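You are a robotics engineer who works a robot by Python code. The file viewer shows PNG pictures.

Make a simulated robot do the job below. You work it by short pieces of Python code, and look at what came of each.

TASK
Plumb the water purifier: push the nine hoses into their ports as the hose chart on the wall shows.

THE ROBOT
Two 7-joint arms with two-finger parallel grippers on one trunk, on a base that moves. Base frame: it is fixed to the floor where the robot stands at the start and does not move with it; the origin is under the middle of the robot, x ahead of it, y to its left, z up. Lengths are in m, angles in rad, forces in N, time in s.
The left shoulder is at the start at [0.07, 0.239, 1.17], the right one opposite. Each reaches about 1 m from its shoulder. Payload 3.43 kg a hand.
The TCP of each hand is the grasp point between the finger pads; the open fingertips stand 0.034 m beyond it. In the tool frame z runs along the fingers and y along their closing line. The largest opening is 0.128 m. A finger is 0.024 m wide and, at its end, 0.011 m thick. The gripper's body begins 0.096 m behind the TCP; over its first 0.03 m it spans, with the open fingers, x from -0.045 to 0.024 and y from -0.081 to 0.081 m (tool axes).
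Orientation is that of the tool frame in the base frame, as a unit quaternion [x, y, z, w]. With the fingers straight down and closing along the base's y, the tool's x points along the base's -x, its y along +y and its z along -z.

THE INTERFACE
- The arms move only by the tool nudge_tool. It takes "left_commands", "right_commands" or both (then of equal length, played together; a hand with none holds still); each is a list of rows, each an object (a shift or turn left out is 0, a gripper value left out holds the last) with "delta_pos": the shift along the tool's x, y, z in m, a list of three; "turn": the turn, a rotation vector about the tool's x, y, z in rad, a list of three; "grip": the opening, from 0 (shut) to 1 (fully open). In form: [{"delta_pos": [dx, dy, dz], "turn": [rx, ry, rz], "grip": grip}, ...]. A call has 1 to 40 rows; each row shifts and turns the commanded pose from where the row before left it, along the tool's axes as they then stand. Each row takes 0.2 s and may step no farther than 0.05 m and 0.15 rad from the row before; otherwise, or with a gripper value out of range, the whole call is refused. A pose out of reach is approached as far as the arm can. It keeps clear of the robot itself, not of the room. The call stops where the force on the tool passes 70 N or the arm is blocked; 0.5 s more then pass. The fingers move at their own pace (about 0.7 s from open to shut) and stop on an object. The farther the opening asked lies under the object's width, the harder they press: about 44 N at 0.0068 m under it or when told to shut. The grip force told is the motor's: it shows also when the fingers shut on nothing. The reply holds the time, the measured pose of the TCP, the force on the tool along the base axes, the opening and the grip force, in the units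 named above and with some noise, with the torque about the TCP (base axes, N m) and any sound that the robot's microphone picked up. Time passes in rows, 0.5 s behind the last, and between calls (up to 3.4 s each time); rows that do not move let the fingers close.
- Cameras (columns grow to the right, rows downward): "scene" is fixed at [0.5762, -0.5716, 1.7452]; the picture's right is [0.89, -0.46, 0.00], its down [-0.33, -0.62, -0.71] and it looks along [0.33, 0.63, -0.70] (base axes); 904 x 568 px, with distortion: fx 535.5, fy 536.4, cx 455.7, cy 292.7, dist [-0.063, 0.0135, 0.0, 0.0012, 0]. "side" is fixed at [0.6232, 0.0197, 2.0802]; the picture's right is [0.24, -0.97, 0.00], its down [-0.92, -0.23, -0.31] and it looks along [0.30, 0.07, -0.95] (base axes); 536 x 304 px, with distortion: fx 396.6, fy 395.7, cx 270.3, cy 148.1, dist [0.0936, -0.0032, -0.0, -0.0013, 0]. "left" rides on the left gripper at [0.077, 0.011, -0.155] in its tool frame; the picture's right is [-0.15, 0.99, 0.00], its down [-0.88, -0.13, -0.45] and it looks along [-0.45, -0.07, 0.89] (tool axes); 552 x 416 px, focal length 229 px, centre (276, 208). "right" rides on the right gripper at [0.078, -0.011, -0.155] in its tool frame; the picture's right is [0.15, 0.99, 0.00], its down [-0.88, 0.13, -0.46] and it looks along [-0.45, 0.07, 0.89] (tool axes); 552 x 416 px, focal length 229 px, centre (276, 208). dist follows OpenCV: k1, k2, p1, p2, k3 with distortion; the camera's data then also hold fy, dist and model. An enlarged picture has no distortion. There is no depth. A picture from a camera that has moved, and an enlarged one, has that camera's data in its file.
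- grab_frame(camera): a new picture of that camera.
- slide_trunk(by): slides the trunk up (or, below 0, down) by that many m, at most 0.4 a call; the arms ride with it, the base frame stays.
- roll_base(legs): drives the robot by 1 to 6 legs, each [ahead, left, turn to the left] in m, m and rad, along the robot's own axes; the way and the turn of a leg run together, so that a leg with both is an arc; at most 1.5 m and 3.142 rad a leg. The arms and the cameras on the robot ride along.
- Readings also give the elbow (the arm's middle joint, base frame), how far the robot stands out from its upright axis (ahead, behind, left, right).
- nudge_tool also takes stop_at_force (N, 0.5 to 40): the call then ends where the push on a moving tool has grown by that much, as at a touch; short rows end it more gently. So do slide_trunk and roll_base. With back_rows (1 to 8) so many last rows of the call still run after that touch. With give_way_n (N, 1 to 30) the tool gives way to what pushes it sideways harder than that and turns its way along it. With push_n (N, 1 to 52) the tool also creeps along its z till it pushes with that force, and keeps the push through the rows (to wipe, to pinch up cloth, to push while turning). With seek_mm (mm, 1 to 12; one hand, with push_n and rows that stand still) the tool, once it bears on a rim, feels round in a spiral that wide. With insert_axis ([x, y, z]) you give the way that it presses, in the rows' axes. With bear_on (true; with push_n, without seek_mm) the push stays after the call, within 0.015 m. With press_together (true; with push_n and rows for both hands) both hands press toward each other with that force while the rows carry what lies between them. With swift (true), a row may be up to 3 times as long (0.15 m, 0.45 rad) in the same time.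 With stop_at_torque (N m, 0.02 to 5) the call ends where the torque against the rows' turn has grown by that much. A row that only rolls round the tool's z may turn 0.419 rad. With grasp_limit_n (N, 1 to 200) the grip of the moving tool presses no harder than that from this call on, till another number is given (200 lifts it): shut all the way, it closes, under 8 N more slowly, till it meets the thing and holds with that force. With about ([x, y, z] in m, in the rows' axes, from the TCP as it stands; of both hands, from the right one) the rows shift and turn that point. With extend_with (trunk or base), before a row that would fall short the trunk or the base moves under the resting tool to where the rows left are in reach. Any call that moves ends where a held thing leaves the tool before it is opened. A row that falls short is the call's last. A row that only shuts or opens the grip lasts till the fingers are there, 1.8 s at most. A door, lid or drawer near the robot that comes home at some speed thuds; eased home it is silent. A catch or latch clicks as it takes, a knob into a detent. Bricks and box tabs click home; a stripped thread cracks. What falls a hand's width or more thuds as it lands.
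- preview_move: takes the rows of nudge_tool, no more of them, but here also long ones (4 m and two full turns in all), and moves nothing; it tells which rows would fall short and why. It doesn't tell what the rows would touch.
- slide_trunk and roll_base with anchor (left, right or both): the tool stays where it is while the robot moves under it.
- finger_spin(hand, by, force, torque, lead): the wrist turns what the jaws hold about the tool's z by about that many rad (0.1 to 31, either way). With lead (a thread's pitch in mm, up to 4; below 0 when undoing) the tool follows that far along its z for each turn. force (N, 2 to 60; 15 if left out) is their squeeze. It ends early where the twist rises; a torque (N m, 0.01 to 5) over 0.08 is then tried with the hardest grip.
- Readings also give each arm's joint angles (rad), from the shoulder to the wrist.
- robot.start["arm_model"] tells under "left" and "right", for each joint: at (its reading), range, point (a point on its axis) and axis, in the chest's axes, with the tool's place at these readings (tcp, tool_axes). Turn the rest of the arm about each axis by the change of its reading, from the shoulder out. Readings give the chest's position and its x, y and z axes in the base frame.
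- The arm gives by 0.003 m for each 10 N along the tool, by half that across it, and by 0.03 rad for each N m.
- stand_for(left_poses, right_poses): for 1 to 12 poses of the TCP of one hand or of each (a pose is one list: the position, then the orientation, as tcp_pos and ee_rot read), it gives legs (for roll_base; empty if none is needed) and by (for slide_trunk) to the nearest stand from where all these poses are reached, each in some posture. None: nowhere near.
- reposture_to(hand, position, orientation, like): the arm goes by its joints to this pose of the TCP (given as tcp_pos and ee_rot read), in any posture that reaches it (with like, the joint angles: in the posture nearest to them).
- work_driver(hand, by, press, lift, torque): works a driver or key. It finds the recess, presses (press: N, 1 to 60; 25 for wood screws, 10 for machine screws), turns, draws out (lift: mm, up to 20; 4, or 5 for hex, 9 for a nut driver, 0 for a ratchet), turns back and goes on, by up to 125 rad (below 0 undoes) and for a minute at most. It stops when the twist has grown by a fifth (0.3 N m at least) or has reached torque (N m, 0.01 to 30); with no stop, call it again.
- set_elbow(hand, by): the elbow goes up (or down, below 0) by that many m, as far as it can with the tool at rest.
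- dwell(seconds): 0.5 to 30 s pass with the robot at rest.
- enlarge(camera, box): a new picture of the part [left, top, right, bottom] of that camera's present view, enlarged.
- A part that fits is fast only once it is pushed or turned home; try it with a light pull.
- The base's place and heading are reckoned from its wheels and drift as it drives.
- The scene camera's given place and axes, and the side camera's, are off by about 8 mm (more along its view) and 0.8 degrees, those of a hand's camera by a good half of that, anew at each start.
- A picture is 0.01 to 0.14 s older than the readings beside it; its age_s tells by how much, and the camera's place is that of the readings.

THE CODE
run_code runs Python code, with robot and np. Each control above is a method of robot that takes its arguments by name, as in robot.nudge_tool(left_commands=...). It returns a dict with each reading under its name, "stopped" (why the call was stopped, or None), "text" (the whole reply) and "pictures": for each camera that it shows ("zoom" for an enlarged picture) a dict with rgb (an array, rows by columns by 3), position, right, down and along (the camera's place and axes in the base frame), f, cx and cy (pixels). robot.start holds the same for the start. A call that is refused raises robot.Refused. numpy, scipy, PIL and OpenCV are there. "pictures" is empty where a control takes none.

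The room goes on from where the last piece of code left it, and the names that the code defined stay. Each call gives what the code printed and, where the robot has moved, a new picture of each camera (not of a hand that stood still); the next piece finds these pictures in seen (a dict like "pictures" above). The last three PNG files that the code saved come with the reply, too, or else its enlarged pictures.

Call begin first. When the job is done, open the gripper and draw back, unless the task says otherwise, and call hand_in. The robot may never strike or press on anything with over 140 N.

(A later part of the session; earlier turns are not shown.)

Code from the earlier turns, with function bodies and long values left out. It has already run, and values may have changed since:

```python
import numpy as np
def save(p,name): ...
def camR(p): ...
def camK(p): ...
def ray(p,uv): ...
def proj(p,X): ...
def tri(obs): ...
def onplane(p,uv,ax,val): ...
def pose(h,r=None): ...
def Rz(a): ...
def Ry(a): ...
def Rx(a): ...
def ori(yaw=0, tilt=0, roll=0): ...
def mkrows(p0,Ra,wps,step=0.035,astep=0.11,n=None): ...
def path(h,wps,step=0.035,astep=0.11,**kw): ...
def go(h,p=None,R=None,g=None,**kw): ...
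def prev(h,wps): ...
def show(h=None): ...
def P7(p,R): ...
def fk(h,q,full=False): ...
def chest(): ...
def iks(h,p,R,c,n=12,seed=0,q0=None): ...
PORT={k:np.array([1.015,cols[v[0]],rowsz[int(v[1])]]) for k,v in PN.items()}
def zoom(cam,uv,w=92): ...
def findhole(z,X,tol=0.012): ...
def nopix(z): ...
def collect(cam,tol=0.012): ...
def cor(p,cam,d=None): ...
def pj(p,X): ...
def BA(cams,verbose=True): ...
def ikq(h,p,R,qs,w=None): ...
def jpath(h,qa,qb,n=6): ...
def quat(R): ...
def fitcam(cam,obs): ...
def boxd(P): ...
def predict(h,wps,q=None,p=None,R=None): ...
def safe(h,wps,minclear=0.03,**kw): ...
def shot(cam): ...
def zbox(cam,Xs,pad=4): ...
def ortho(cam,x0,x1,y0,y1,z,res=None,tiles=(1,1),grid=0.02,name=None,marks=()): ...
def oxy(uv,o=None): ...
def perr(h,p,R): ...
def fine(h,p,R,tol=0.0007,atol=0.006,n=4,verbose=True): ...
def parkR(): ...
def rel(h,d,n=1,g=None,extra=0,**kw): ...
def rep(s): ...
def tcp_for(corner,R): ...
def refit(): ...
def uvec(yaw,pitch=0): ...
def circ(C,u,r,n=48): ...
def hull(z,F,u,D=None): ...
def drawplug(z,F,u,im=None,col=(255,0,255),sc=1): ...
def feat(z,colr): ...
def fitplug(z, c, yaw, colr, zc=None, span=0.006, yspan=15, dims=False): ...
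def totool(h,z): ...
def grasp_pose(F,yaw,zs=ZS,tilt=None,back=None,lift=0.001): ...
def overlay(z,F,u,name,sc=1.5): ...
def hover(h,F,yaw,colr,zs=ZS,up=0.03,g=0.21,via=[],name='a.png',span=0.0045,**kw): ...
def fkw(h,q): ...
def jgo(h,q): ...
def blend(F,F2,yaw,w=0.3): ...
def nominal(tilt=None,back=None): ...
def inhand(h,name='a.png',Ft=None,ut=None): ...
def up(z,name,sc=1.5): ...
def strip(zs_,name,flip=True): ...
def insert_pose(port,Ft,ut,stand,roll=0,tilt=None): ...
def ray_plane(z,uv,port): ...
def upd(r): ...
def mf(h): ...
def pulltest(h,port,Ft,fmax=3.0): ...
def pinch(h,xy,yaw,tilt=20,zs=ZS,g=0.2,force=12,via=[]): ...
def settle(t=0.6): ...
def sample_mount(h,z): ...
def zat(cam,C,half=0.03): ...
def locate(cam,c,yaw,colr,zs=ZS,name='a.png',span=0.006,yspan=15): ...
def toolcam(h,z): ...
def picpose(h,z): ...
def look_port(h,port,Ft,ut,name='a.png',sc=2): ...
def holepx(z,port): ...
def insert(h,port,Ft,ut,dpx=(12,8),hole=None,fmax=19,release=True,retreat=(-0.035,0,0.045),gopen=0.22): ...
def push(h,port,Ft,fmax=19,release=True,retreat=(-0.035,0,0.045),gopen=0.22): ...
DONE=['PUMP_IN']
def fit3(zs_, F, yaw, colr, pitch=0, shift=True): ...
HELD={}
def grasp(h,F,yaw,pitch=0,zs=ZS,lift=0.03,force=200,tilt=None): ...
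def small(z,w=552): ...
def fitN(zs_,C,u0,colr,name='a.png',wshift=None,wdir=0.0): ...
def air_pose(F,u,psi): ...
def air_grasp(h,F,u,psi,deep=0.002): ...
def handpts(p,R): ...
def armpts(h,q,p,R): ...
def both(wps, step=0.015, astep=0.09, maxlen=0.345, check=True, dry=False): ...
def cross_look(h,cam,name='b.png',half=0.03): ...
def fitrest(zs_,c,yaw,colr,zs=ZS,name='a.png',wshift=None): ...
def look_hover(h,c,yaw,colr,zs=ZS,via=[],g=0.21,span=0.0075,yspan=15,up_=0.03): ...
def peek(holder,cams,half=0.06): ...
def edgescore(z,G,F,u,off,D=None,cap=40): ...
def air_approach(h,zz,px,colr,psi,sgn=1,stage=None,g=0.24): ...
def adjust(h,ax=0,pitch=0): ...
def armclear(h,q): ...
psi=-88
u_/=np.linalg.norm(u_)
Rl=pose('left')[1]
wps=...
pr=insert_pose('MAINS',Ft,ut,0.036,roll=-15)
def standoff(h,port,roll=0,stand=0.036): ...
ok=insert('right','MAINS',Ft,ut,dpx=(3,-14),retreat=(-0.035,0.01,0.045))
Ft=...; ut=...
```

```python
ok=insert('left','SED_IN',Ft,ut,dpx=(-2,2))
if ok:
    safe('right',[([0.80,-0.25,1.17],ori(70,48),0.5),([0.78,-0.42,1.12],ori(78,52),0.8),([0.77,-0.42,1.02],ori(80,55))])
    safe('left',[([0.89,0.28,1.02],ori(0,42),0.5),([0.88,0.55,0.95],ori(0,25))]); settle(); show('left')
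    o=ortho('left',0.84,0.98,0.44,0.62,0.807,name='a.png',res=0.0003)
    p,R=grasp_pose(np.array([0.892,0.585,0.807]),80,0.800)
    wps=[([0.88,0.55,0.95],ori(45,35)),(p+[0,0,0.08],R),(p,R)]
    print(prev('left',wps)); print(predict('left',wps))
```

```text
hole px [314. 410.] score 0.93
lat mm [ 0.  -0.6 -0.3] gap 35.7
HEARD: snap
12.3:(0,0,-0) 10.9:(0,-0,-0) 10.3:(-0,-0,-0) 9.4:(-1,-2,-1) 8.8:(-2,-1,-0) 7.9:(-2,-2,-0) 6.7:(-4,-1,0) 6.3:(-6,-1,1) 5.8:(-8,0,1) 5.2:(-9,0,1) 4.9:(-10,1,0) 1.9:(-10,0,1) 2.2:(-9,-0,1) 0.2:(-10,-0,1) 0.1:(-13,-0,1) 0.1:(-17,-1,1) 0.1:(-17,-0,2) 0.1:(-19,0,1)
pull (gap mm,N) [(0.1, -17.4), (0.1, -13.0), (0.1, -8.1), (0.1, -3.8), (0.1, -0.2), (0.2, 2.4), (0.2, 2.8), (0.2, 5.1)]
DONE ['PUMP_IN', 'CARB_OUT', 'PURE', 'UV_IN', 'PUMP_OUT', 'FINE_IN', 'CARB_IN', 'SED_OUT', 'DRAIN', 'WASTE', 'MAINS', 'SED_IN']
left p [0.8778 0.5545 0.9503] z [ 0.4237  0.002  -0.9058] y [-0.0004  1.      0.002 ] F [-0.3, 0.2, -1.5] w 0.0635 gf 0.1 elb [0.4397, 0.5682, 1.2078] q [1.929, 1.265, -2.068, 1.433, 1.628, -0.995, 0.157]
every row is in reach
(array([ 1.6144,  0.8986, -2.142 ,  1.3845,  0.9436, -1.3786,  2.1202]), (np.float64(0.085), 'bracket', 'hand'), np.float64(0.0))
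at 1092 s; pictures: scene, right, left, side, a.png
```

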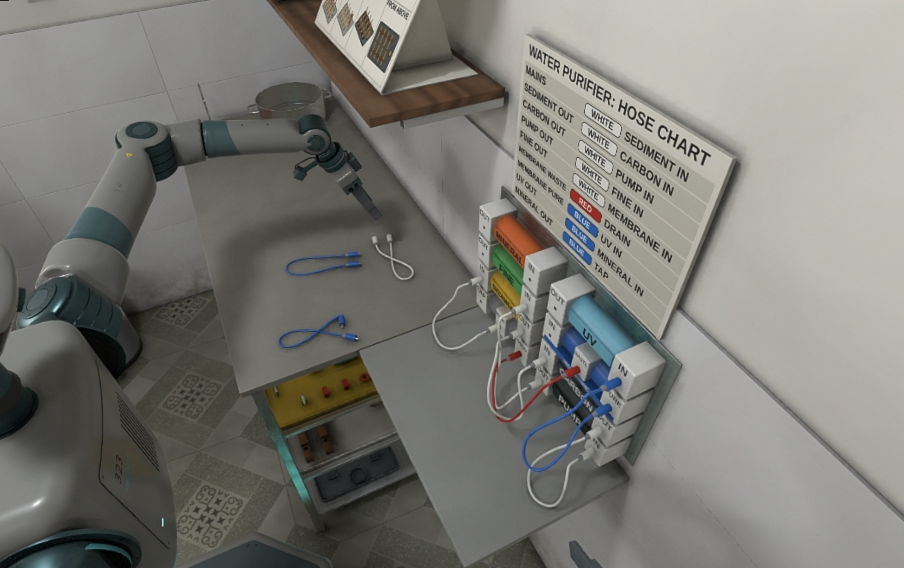

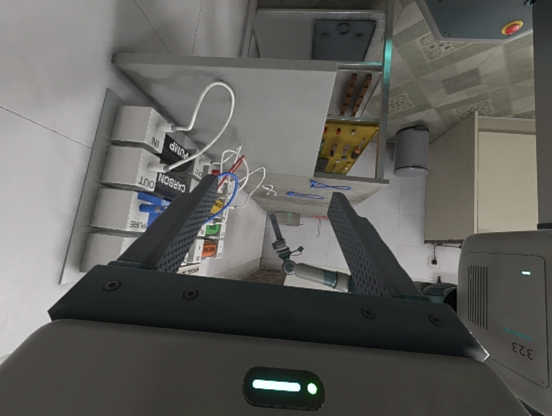

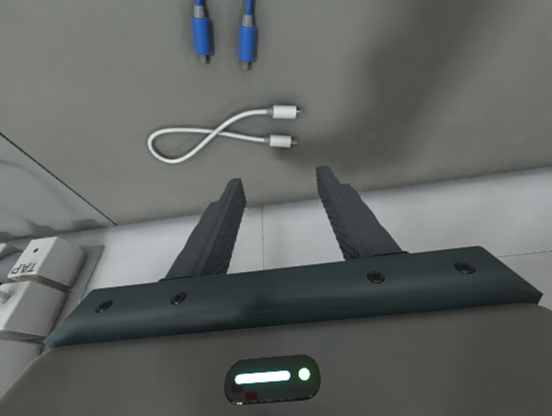

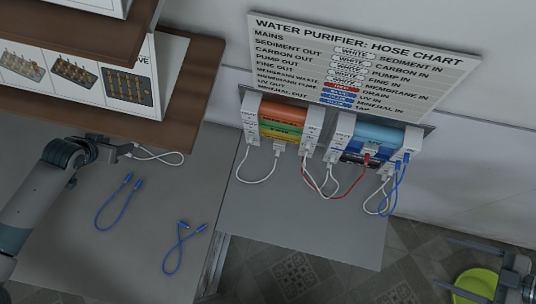

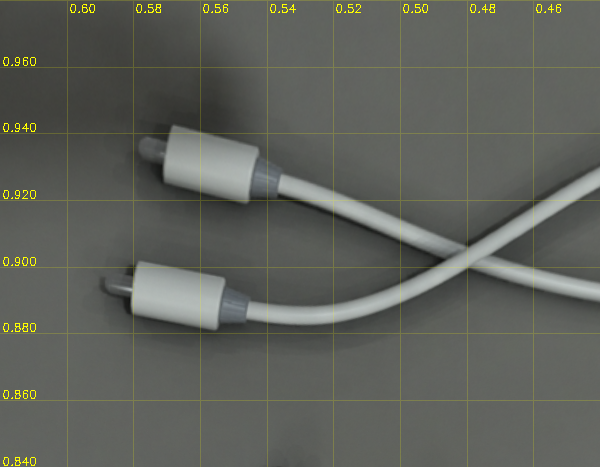

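```python
import inspect
print(DONE)
show('left'); show('right')
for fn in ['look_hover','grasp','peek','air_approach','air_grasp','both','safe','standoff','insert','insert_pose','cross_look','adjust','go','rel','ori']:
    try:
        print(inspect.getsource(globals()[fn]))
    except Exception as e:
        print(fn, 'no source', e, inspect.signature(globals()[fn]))
```

```text
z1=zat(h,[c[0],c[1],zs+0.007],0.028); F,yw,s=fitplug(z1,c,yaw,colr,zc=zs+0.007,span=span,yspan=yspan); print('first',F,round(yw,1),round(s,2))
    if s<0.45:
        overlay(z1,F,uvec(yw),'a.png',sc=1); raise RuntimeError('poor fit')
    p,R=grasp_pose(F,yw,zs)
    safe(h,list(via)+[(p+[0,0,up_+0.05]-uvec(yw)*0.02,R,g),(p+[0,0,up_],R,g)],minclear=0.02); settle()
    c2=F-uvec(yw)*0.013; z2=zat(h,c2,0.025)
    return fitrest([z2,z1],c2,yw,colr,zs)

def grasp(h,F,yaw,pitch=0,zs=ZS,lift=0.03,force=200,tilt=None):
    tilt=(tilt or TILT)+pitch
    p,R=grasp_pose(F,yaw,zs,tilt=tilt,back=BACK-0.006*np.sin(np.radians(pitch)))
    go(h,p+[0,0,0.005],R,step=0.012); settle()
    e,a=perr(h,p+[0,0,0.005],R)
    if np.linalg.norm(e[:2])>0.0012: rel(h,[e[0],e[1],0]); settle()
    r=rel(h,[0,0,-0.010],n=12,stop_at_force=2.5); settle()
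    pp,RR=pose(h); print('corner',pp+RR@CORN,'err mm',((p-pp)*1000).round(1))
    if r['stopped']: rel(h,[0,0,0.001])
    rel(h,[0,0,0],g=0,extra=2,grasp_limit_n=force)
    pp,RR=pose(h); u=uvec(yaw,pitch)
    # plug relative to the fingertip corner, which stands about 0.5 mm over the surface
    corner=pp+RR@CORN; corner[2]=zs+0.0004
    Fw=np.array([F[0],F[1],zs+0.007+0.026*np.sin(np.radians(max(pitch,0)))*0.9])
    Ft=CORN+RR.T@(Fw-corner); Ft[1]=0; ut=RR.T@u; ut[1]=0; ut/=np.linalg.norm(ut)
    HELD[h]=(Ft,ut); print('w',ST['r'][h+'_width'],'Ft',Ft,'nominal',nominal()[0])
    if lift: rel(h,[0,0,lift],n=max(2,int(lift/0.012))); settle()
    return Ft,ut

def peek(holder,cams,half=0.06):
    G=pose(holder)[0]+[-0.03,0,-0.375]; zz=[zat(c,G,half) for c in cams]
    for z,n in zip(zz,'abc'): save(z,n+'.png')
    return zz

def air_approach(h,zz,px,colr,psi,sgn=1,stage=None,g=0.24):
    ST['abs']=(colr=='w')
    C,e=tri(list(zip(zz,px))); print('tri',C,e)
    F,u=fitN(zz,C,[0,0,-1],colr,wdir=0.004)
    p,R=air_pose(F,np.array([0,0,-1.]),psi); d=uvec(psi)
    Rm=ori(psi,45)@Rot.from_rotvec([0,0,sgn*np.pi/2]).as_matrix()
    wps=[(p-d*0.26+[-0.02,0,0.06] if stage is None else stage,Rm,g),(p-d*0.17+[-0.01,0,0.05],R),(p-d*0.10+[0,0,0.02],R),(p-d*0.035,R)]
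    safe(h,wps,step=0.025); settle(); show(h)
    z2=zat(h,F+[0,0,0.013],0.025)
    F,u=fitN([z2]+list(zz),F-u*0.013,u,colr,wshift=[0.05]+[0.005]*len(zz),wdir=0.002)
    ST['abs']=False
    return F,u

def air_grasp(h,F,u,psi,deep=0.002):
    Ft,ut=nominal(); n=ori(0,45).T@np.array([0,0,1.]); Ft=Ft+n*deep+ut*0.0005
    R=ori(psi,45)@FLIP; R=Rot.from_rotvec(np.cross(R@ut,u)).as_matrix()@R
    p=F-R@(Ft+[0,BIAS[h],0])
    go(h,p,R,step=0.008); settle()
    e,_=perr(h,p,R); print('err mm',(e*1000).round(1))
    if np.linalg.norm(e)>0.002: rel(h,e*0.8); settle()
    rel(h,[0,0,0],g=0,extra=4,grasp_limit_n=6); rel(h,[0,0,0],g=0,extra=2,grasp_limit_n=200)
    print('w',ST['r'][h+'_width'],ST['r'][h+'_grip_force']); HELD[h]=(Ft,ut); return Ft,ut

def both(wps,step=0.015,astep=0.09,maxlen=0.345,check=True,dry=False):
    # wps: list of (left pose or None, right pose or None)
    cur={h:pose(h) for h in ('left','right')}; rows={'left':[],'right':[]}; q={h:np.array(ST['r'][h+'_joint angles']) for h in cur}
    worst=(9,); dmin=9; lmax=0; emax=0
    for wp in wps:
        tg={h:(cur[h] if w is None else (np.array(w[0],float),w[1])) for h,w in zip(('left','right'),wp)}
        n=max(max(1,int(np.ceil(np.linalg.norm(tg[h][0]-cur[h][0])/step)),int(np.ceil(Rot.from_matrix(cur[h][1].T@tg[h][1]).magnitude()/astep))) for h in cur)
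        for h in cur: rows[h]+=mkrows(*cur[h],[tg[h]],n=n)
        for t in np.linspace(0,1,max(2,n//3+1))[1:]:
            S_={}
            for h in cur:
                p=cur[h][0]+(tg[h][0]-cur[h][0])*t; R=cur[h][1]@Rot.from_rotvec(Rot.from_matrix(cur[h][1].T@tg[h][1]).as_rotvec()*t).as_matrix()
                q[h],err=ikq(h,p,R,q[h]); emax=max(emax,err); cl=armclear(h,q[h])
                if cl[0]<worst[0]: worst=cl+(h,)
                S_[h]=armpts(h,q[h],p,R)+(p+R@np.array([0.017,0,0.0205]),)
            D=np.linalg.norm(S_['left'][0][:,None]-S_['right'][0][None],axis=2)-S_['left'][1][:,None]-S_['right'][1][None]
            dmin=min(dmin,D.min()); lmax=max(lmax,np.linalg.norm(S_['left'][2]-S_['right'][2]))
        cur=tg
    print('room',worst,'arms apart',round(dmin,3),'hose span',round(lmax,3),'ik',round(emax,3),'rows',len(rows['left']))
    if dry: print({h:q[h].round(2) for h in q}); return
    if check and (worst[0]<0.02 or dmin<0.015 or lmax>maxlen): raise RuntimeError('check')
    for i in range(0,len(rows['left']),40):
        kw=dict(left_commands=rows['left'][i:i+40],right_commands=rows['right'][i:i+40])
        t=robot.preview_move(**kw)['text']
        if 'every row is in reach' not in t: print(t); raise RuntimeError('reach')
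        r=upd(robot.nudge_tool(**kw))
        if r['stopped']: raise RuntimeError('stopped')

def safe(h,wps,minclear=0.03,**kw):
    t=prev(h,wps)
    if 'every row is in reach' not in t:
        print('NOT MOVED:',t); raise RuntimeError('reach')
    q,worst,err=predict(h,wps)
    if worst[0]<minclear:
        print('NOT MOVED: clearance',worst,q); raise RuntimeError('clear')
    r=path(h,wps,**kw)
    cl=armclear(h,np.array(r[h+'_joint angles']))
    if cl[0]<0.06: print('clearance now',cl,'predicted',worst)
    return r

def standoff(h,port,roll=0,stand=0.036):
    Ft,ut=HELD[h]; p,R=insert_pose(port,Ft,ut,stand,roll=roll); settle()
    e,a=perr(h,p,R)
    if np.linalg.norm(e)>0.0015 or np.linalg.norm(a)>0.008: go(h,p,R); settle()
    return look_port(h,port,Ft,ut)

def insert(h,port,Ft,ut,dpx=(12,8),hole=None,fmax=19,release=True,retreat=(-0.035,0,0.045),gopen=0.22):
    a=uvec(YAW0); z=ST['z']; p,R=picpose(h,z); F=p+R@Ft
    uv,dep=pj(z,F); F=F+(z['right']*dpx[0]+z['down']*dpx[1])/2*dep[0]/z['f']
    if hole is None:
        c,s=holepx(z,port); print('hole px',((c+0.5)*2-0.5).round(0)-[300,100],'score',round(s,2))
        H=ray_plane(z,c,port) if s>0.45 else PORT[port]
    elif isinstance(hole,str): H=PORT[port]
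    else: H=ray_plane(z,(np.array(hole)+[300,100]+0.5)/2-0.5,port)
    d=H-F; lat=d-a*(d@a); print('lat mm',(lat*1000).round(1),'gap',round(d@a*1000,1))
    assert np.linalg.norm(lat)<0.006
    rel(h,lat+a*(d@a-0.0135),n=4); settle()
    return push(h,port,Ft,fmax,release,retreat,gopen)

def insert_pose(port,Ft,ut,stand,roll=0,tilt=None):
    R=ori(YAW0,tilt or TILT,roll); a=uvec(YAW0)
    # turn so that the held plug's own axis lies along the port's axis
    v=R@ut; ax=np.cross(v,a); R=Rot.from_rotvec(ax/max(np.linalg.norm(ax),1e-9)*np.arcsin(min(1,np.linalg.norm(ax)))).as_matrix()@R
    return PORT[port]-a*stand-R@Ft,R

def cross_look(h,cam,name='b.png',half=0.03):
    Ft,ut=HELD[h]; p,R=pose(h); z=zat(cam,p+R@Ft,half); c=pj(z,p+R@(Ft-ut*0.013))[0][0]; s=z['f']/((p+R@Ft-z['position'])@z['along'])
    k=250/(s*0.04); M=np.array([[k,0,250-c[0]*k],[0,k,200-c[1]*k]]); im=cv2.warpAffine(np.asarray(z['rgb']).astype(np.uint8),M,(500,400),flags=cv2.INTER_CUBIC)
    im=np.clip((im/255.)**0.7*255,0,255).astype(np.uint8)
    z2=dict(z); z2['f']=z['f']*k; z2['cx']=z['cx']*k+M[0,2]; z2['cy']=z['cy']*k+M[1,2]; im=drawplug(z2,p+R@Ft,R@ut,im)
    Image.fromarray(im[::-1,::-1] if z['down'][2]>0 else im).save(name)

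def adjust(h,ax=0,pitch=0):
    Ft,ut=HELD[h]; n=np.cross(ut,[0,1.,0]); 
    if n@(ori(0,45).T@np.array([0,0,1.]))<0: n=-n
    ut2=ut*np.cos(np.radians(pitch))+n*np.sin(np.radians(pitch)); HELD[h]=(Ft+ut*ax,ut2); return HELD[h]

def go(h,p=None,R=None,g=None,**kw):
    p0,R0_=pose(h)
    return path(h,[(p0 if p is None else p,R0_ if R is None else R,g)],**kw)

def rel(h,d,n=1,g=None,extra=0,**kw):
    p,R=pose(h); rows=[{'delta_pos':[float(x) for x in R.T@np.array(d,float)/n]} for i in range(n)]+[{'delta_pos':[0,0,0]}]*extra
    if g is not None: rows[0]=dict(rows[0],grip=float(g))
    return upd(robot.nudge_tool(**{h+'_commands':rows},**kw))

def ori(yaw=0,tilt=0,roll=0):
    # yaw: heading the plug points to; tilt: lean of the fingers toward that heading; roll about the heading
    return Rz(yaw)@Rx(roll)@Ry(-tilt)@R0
at 1092 s; pictures: none, as the robot has not moved
```

```python
print(DONE)
show('left'); show('right')
z=robot.grab_frame(camera='left')['pictures']['left']; save(z,'a.png')
z=robot.grab_frame(camera='scene')['pictures']['scene']; save(z,'b.png')
```

```text
['PUMP_IN', 'CARB_OUT', 'PURE', 'UV_IN', 'PUMP_OUT', 'FINE_IN', 'CARB_IN', 'SED_OUT', 'DRAIN', 'WASTE', 'MAINS', 'SED_IN']
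left p [0.8778 0.5545 0.9503] z [ 0.4237  0.002  -0.9058] y [-0.0004  1.      0.002 ] F [-0.3, 0.2, -1.5] w 0.0635 gf 0.1 elb [0.4397, 0.5682, 1.2078] q [1.929, 1.265, -2.068, 1.433, 1.628, -0.995, 0.157]
right p [ 0.7729 -0.4178  1.0198] z [ 0.1443  0.8095 -0.5691] y [-0.9845  0.1752 -0.0004] F [0.1, -0.2, -0.2] w 0.102 gf 0.2 elb [0.4173, -0.7256, 1.1613] q [1.468, 1.34, -1.478, 1.787, 2.412, -1.066, -1.189]
at 1092 s; pictures: a.png, b.png
```

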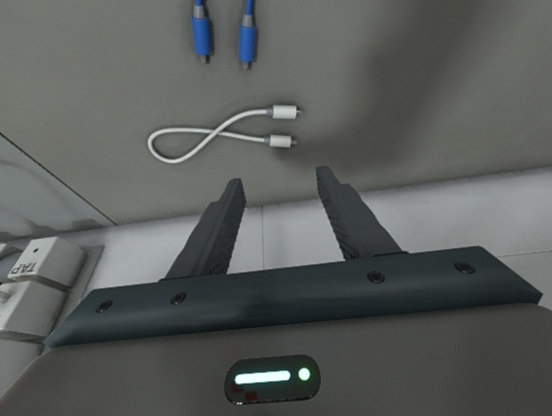

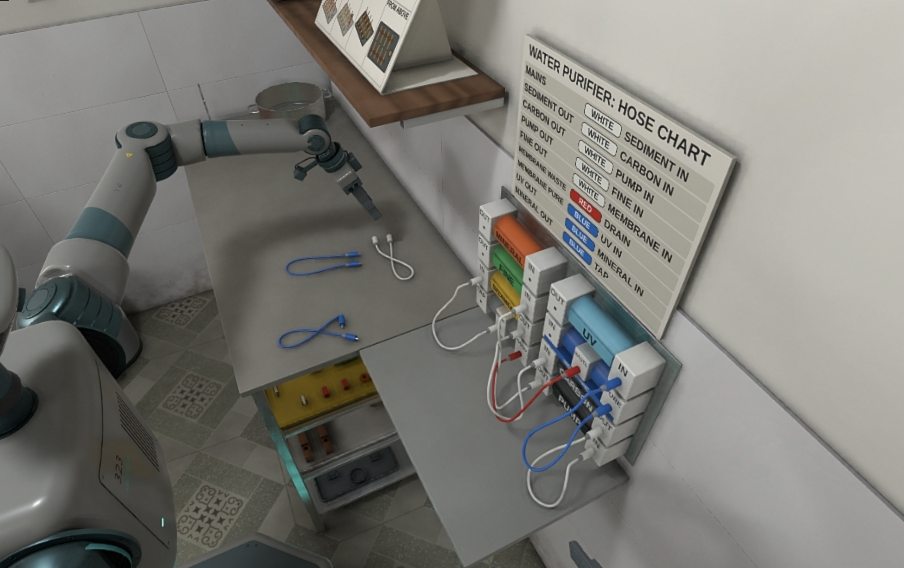

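```python
F,yw,pt=look_hover('left',(0.891,0.567),80,'w',zs=0.800,via=[([0.88,0.55,0.95],ori(45,35),0.21)])
show('left')
```

```text
first [0.8938 0.5798 0.807 ] 79.6 0.88
rest F [0.8935 0.5801 0.8073] yaw 79.2 pitch 0.8 shifts [ 0.3 -0.1 -0.3  0.3] score 0.8
left p [0.8897 0.5421 0.8633] z [ 0.129   0.7005 -0.7019] y [-0.9836  0.1804 -0.0008] F [-0.3, 0.1, 0.1] w 0.0264 gf 0.0 elb [0.574, 0.4808, 1.1925] q [1.71, 0.899, -2.204, 1.443, 0.977, -1.407, 2.129]
at 1097 s; pictures: scene, left, side, a.png
```

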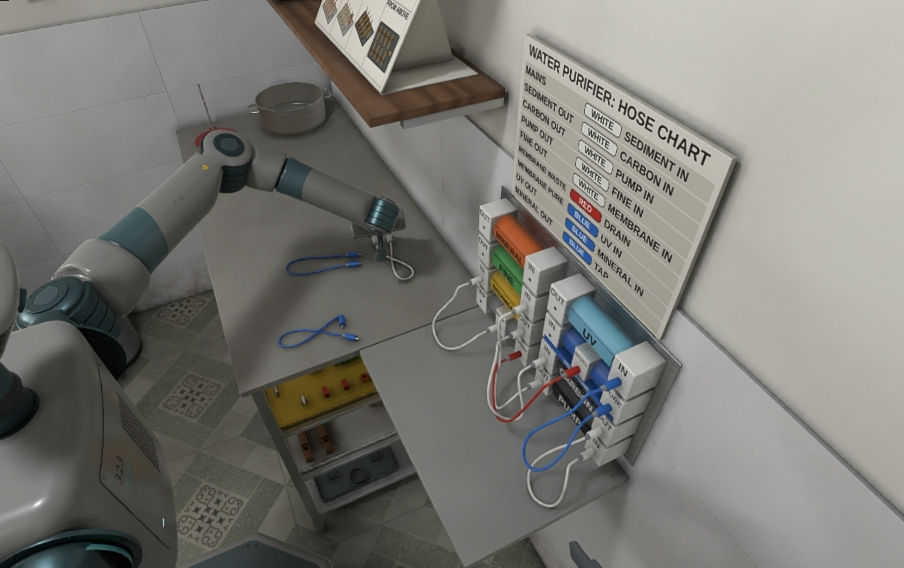

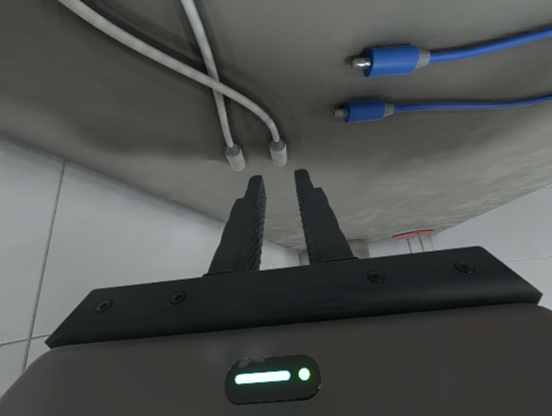

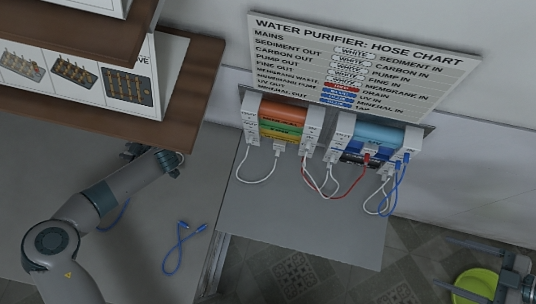

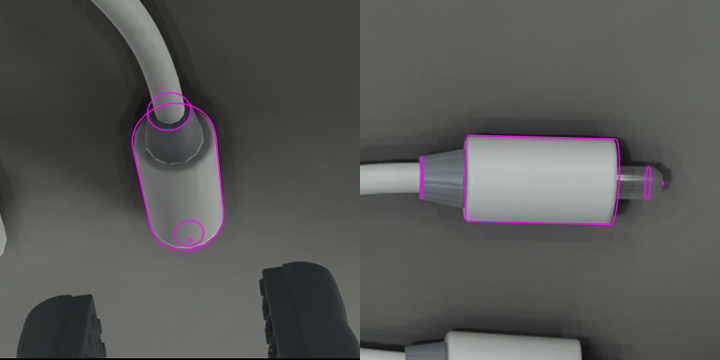

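```python
grasp('left',F,yw,pt,zs=0.800); show('left')
```

```text
STOPPED: stopped in row 11 (left hand): the force on the tool changed by as much as was asked; the commanded pose now l
corner [0.8888 0.5607 0.7997] err mm [ 0.7 -1.5  1.1]
w 0.0126 Ft [-0.0074  0.      0.0441] nominal [-0.0071  0.      0.0446]
left p [0.8848 0.5455 0.8637] z [ 0.1351  0.7019 -0.6993] y [-0.9819  0.1892  0.0002] F [0.0, 0.0, 0.2] w 0.0126 gf 44.0 elb [0.5667, 0.4907, 1.1815] q [1.674, 0.929, -2.135, 1.457, 0.934, -1.436, 2.105]
at 1105 s; pictures: scene, left, side
```

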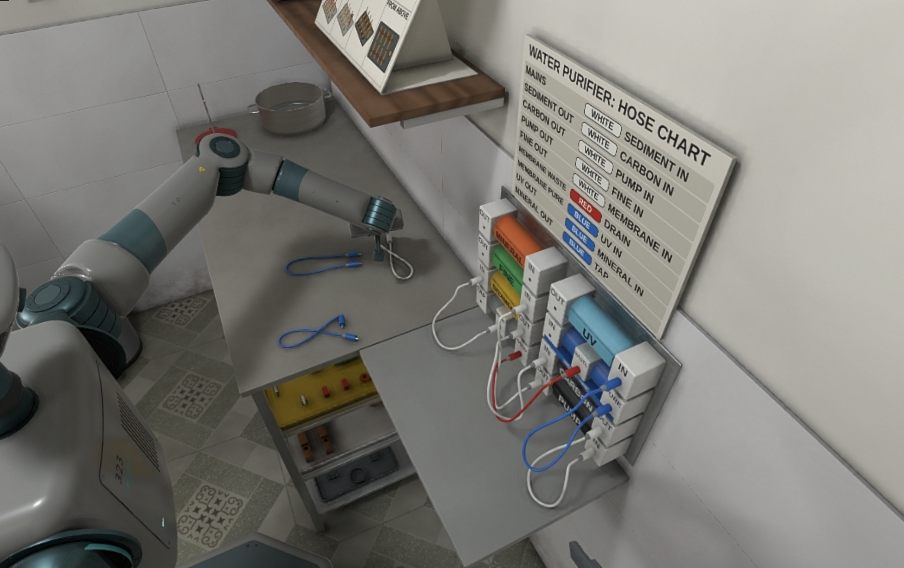

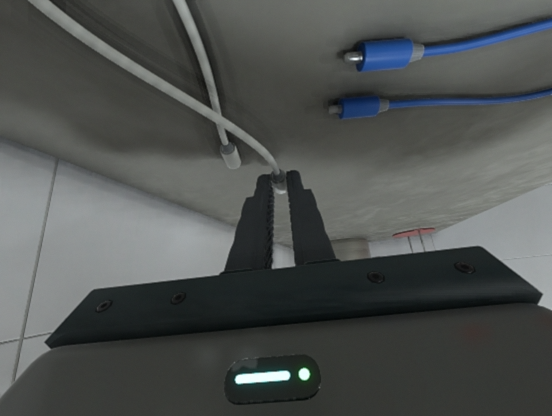

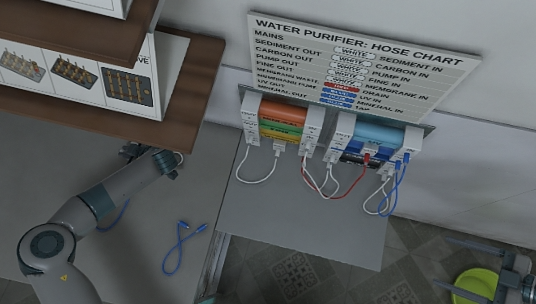

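```python
safe('left',[([0.87,0.44,0.95],ori(50,45)),([0.81,0.36,1.02],ori(15,45)),([0.73,0.33,1.15],ori(-15,45)),([0.70,0.30,1.27],ori(-25,45))],step=0.012); settle(1); show('left')
```

```text
left p [0.7018 0.2993 1.2709] z [ 0.6413 -0.295  -0.7083] y [ 0.4169  0.9089 -0.0011] F [-0.9, -0.2, 0.0] w 0.0126 gf 43.5 elb [0.3534, 0.5808, 1.2555] q [2.56, 1.381, -1.775, 2.154, 1.852, -1.375, 0.431]
at 1117 s; pictures: scene, left, side
```

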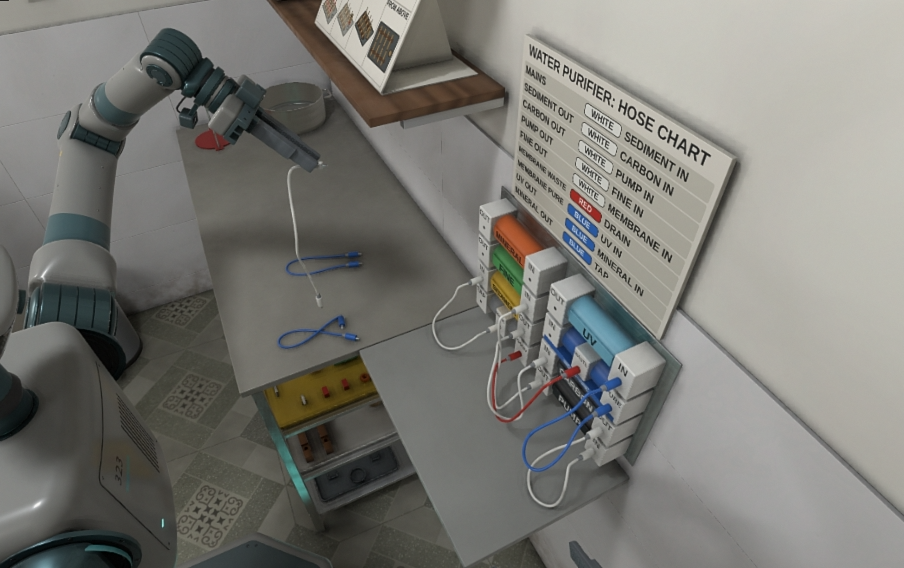

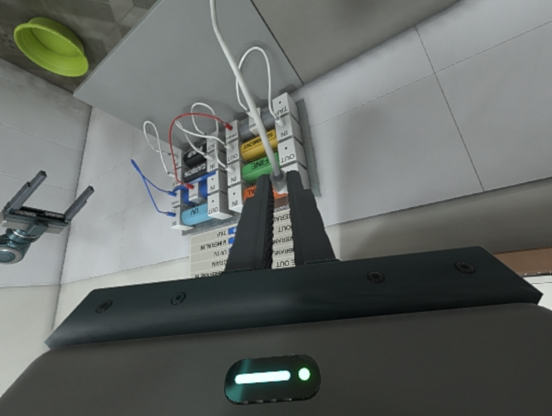

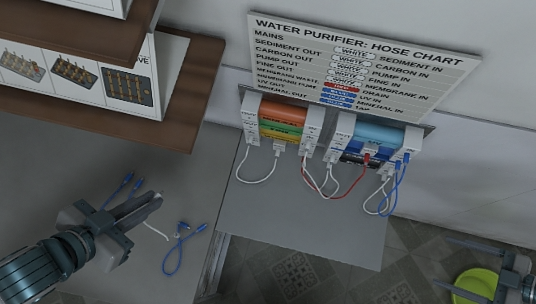

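```python
safe('left',[([0.71,0.2,1.28],ori(-25,45)),([0.78,0.03,1.29],ori(-5,48)),([0.80,-0.05,1.29],ori(0,48))],step=0.012); settle(5); show('left')
zz=peek('left',['right','scene'])
```

```text
left p [ 0.7998 -0.0519  1.2911] z [ 0.7467  0.0053 -0.6651] y [-0.0053  1.      0.002 ] F [-0.7, -0.1, 0.5] w 0.0126 gf 43.7 elb [0.544, 0.2777, 1.4931] q [2.491, 0.337, -1.84, 1.97, 1.539, -1.323, 1.63]
at 1130 s; pictures: scene, left, side, a.png, b.png
```

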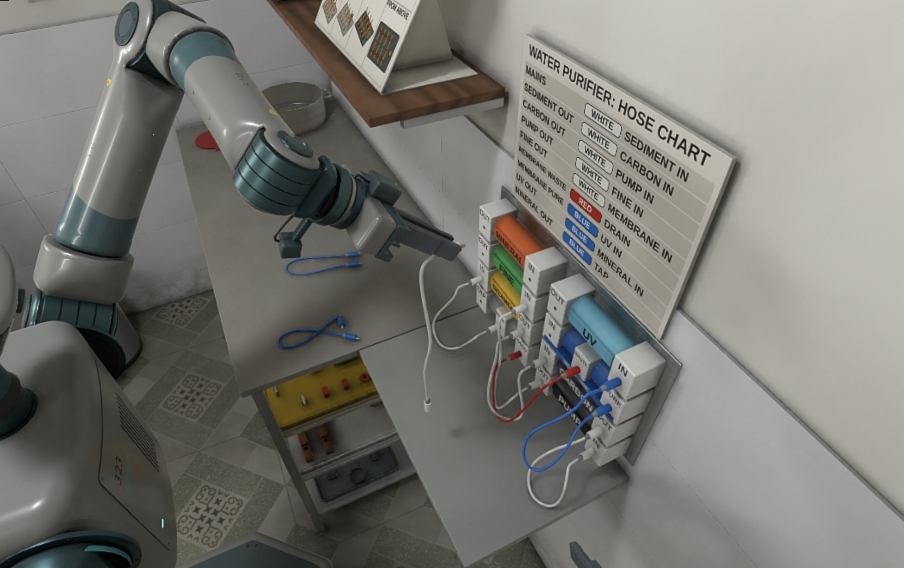

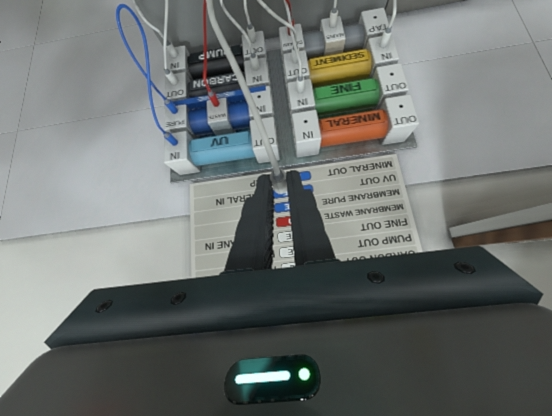

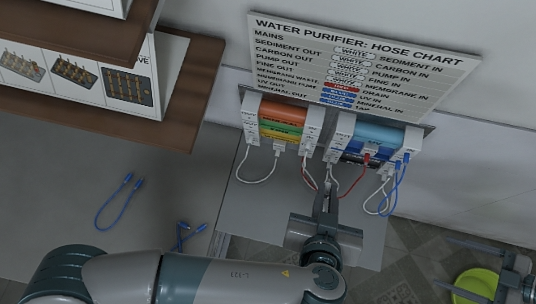

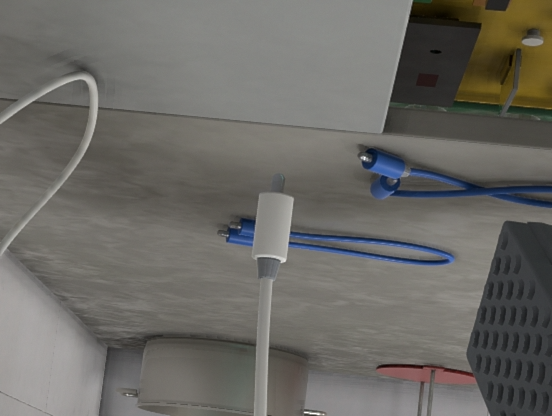

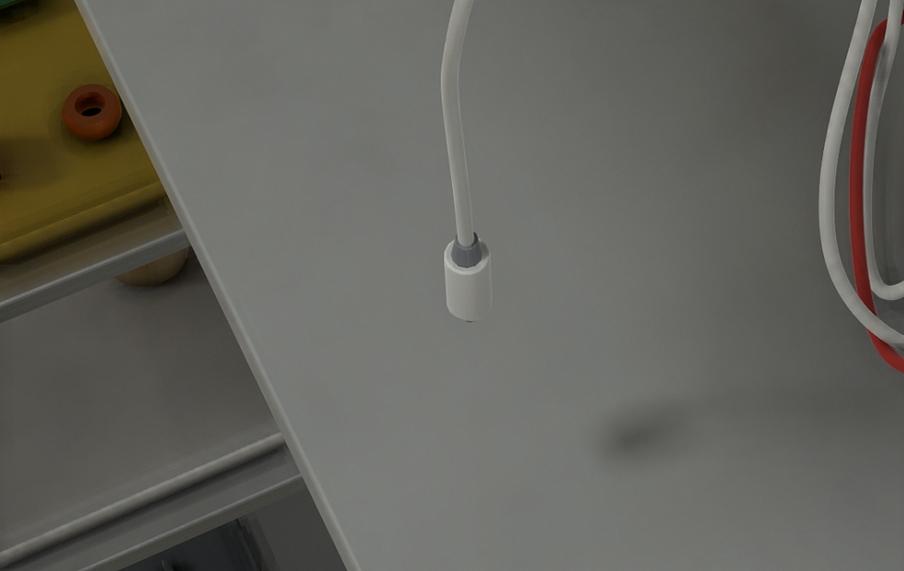

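```python
psi=88; Fh,uh=air_approach('right',zz,[(273,227),(468,280)],'w',psi,stage=[0.76,-0.38,1.02]); print(Fh,uh)
```

```text
tri [ 0.7712 -0.0596  0.9263] [0.0004 0.0004]
fitN F [ 0.7718 -0.0566  0.9128] u [ 0.017  0.03  -0.999] shifts [0.3 0.2 1.  0.8] score 0.73
right p [ 0.7674 -0.1189  0.9489] z [ 0.0226  0.7068 -0.7071] y [ 0.9995 -0.031   0.0009] F [0.1, 0.8, 0.1] w 0.0306 gf 0.1 elb [0.627, -0.5663, 1.2454] q [1.838, 0.702, -2.089, 2.004, 2.101, -0.459, 2.484]
fitN F [ 0.7715 -0.0571  0.9117] u [ 0.009  0.065 -0.998] shifts [-0.1  0.1  0.1  1.5  0.7 -0.6] score 0.69
[ 0.7715 -0.0571  0.9117] [ 0.0093  0.0651 -0.9978]
at 1138 s; pictures: scene, right, side, a.png
```

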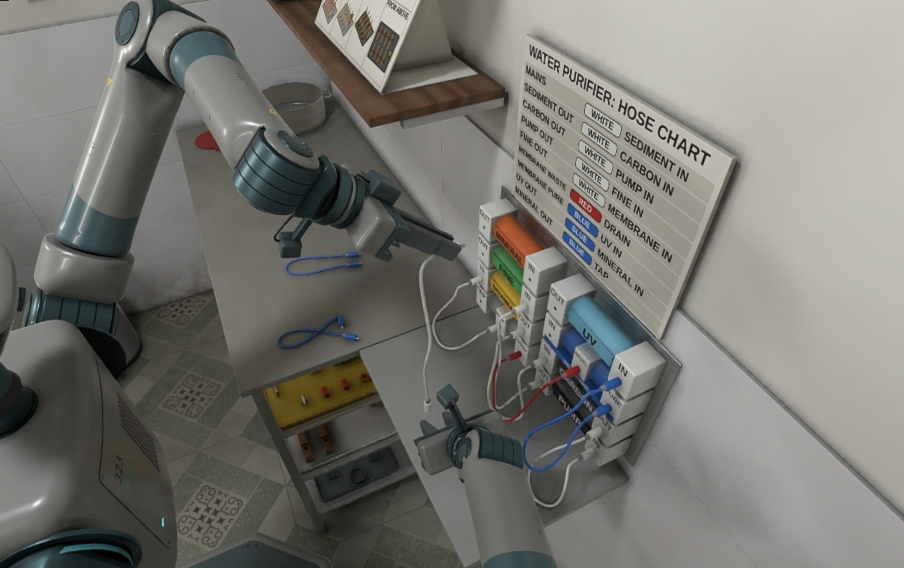

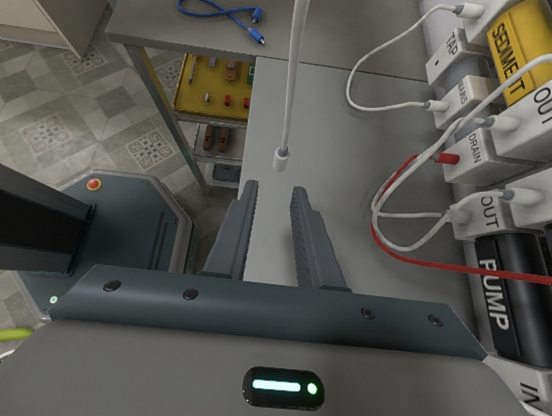

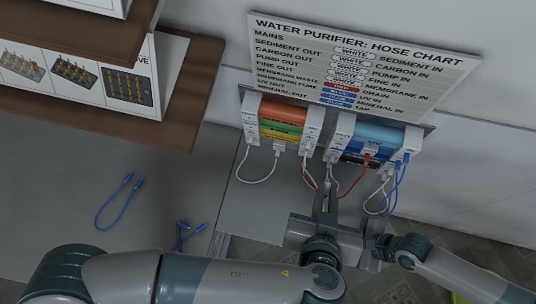

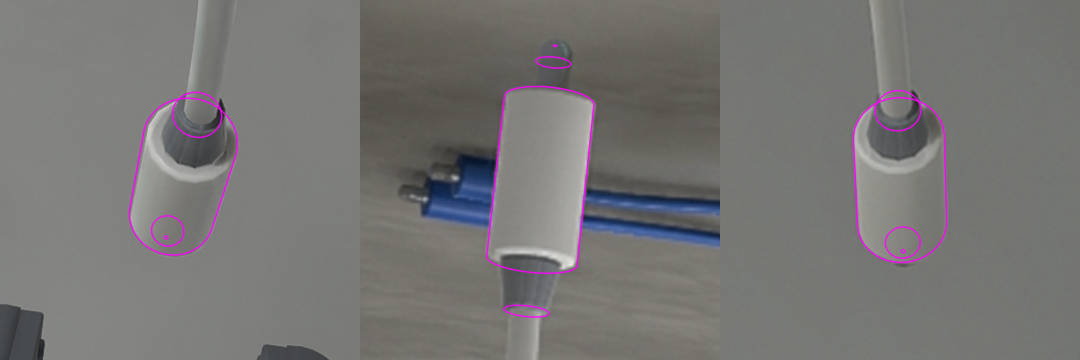

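```python
air_grasp('right',Fh,uh,psi); show('right')
print(PORT)
z=robot.enlarge(camera='right',box=[232,140,324,209])['pictures']['zoom']; save(z,'a.png')
```

```text
err mm [-0.7 -1.  -1.6]
w 0.0124 43.4
right p [ 0.7703 -0.0842  0.9468] z [ 0.029   0.7529 -0.6575] y [ 0.9994 -0.0346  0.0044] F [0.2, -0.3, 0.5] w 0.0124 gf 43.4 elb [0.6391, -0.5542, 1.2342] q [1.791, 0.649, -2.063, 1.988, 2.089, -0.379, 2.506]
{'MIN_OUT': array([1.0064, 0.1724, 1.0873]), 'MIN_IN': array([1.0071, 0.0023, 1.0873]), 'UV_OUT': array([ 1.0074, -0.0779,  1.0873]), 'UV_IN': array([ 1.0082, -0.2482,  1.0873]), 'FINE_OUT': array([1.0064, 0.1724, 1.0173]), 'FINE_IN': array([1.0071, 0.0023, 1.0173]), 'MEM_IN': array([ 1.0074, -0.0779,  1.0173]), 'WASTE': array([ 1.0078, -0.163 ,  1.0173]), 'PURE': array([ 1.0082, -0.2482,  1.0173]), 'SED_IN': array([1.0064, 0.1724, 0.9473]), 'SED_OUT': array([1.0071, 0.0023, 0.9473]), 'CARB_IN': array([ 1.0074, -0.0779,  0.9473]), 'CARB_OUT': array([ 1.0082, -0.2482,  0.9473]), 'TAP': array([1.0064, 0.1724, 0.8773]), 'MAINS': array([1.0067, 0.0874, 0.8773]), 'DRAIN': array([1.0071, 0.0023, 0.8773]), 'PUMP_OUT': array([ 1.0074, -0.0779,  0.8773]), 'PUMP_IN': array([ 1.0082, -0.2482,  0.8773])}
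at 1144 s; pictures: scene, right, side, a.png
```

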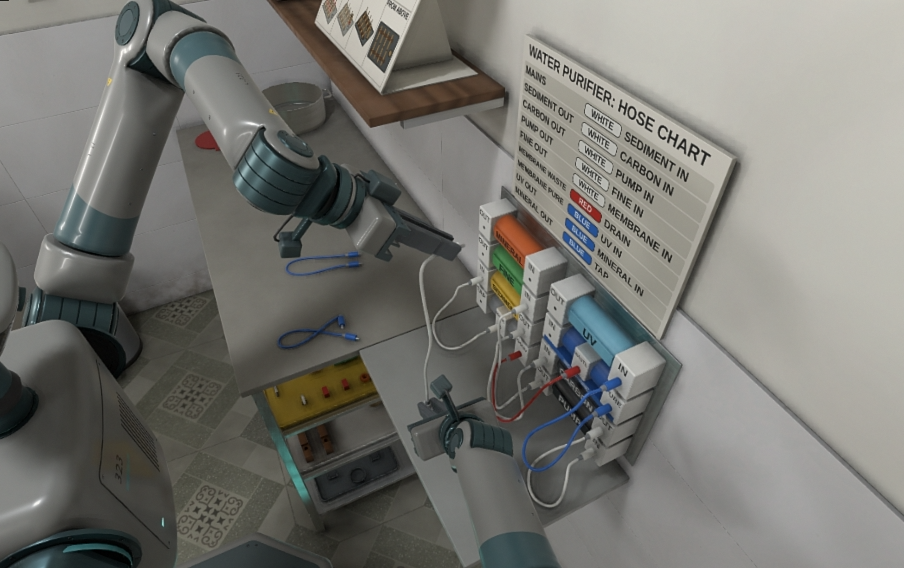

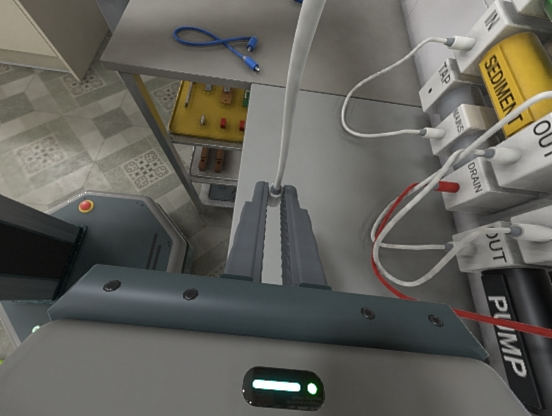

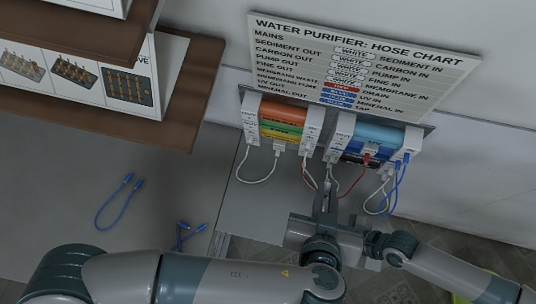

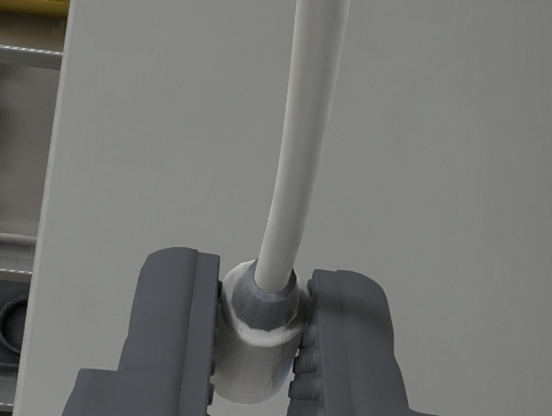

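```python
Rr=pose('right')[1]
both([(([0.80,0.0,1.2],ori(0,48)),([0.765,-0.12,1.03],Rr)),(([0.81,0.10,1.12],ori(-5,45)),([0.80,-0.13,1.09],ori(0,45,10)))],maxlen=0.385)
Ft,ut=HELD['right']; pR=insert_pose('MEM_IN',Ft,ut,0.036,roll=5)
pR2=insert_pose('MEM_IN',Ft,ut,0.07,roll=5)
both([(([0.88,0.13,1.09],ori(-5,45,-5)),(pR2[0]+[0,0,0.025],pR2[1])),(([0.905,0.135,1.07],ori(-5,45,-5)),pR)],step=0.012)
z=standoff('right','MEM_IN',5); cross_look('right','left')
```

```text
room (np.float64(0.103), 'upper', 'hand', 'left') arms apart 0.068 hose span 0.239 ik 0.0 rows 30
room (np.float64(0.049), 'upper', 'hand', 'left') arms apart 0.078 hose span 0.223 ik 0.0 rows 14
hole model px [146. 498.]
at 1157 s; pictures: scene, right, left, side, a.png, b.png
```

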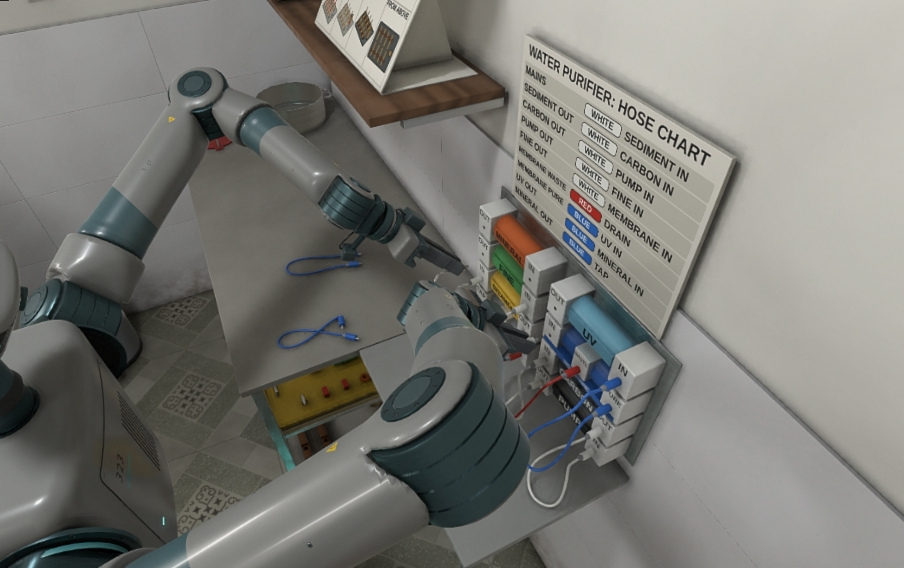

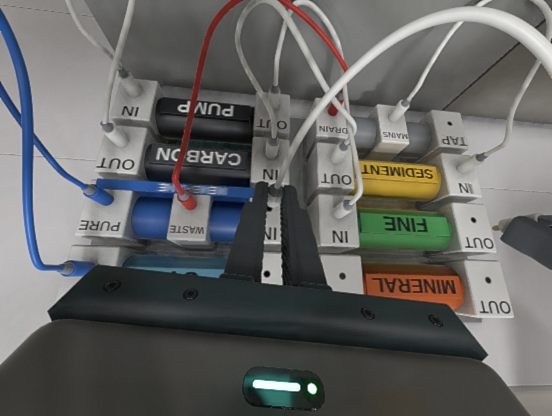

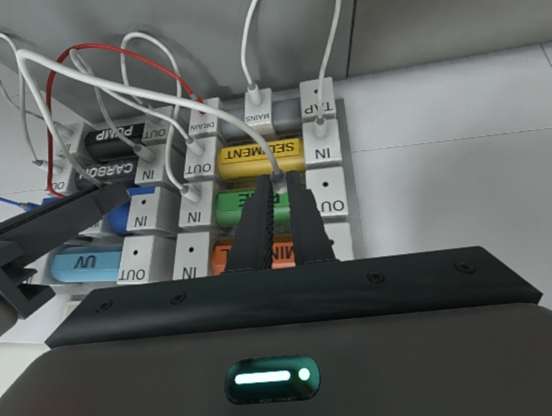

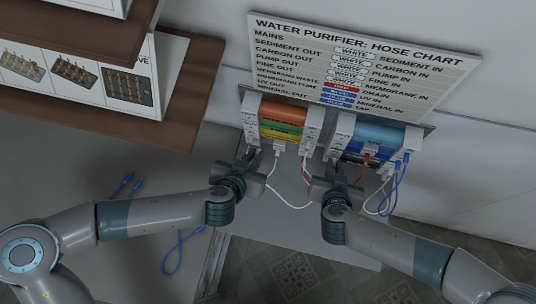

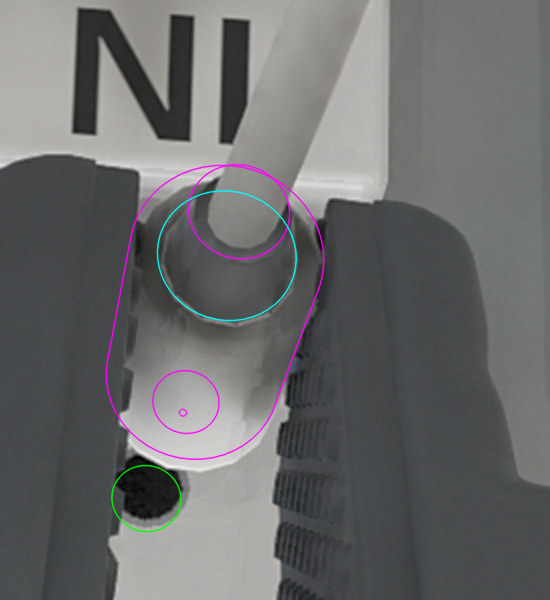

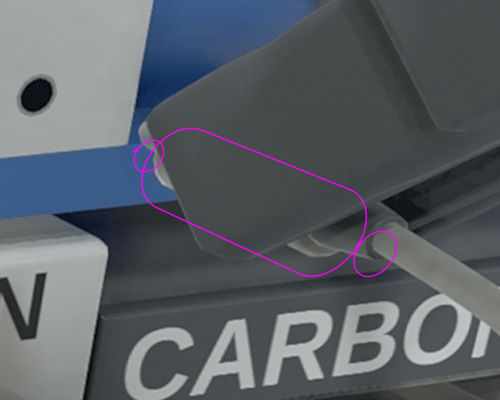

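```python
Ft,ut=HELD['right']; insert('right','MEM_IN',Ft,ut,dpx=(1,11),retreat=(-0.04,-0.005,0.05))
```

```text
hole px [150. 490.] score 0.84
lat mm [ 0.  -0.7 -1.9] gap 34.2
HEARD: snap
13.4:(-0,0,0) 12.4:(0,0,-0) 10.9:(-0,0,-0) 9.9:(-0,1,-1) 9.2:(-2,1,-2) 7.7:(-3,1,-2) 6.8:(-5,2,-1) 6.3:(-4,2,-1) 5.9:(-6,1,-0) 5.1:(-8,0,-1) 4.6:(-10,-1,-0) 5.4:(-12,-1,0) 2.3:(-10,-0,-0) -0.6:(-9,-1,-0) -0.7:(-11,-1,-0) -0.7:(-13,-1,0) -0.7:(-15,-1,1) -0.8:(-18,-1,0) -0.8:(-20,-2,1)
pull (gap mm,N) [(-0.8, -18.1), (-0.8, -12.6), (-0.8, -7.4), (-0.8, -5.3), (-0.7, -2.2), (-0.8, -0.9), (-0.8, 1.0), (-0.7, 1.7), (-0.7, 4.3)]
DONE ['PUMP_IN', 'CARB_OUT', 'PURE', 'UV_IN', 'PUMP_OUT', 'FINE_IN', 'CARB_IN', 'SED_OUT', 'DRAIN', 'WASTE', 'MAINS', 'SED_IN', 'MEM_IN']
at 1184 s; pictures: scene, right, side
```

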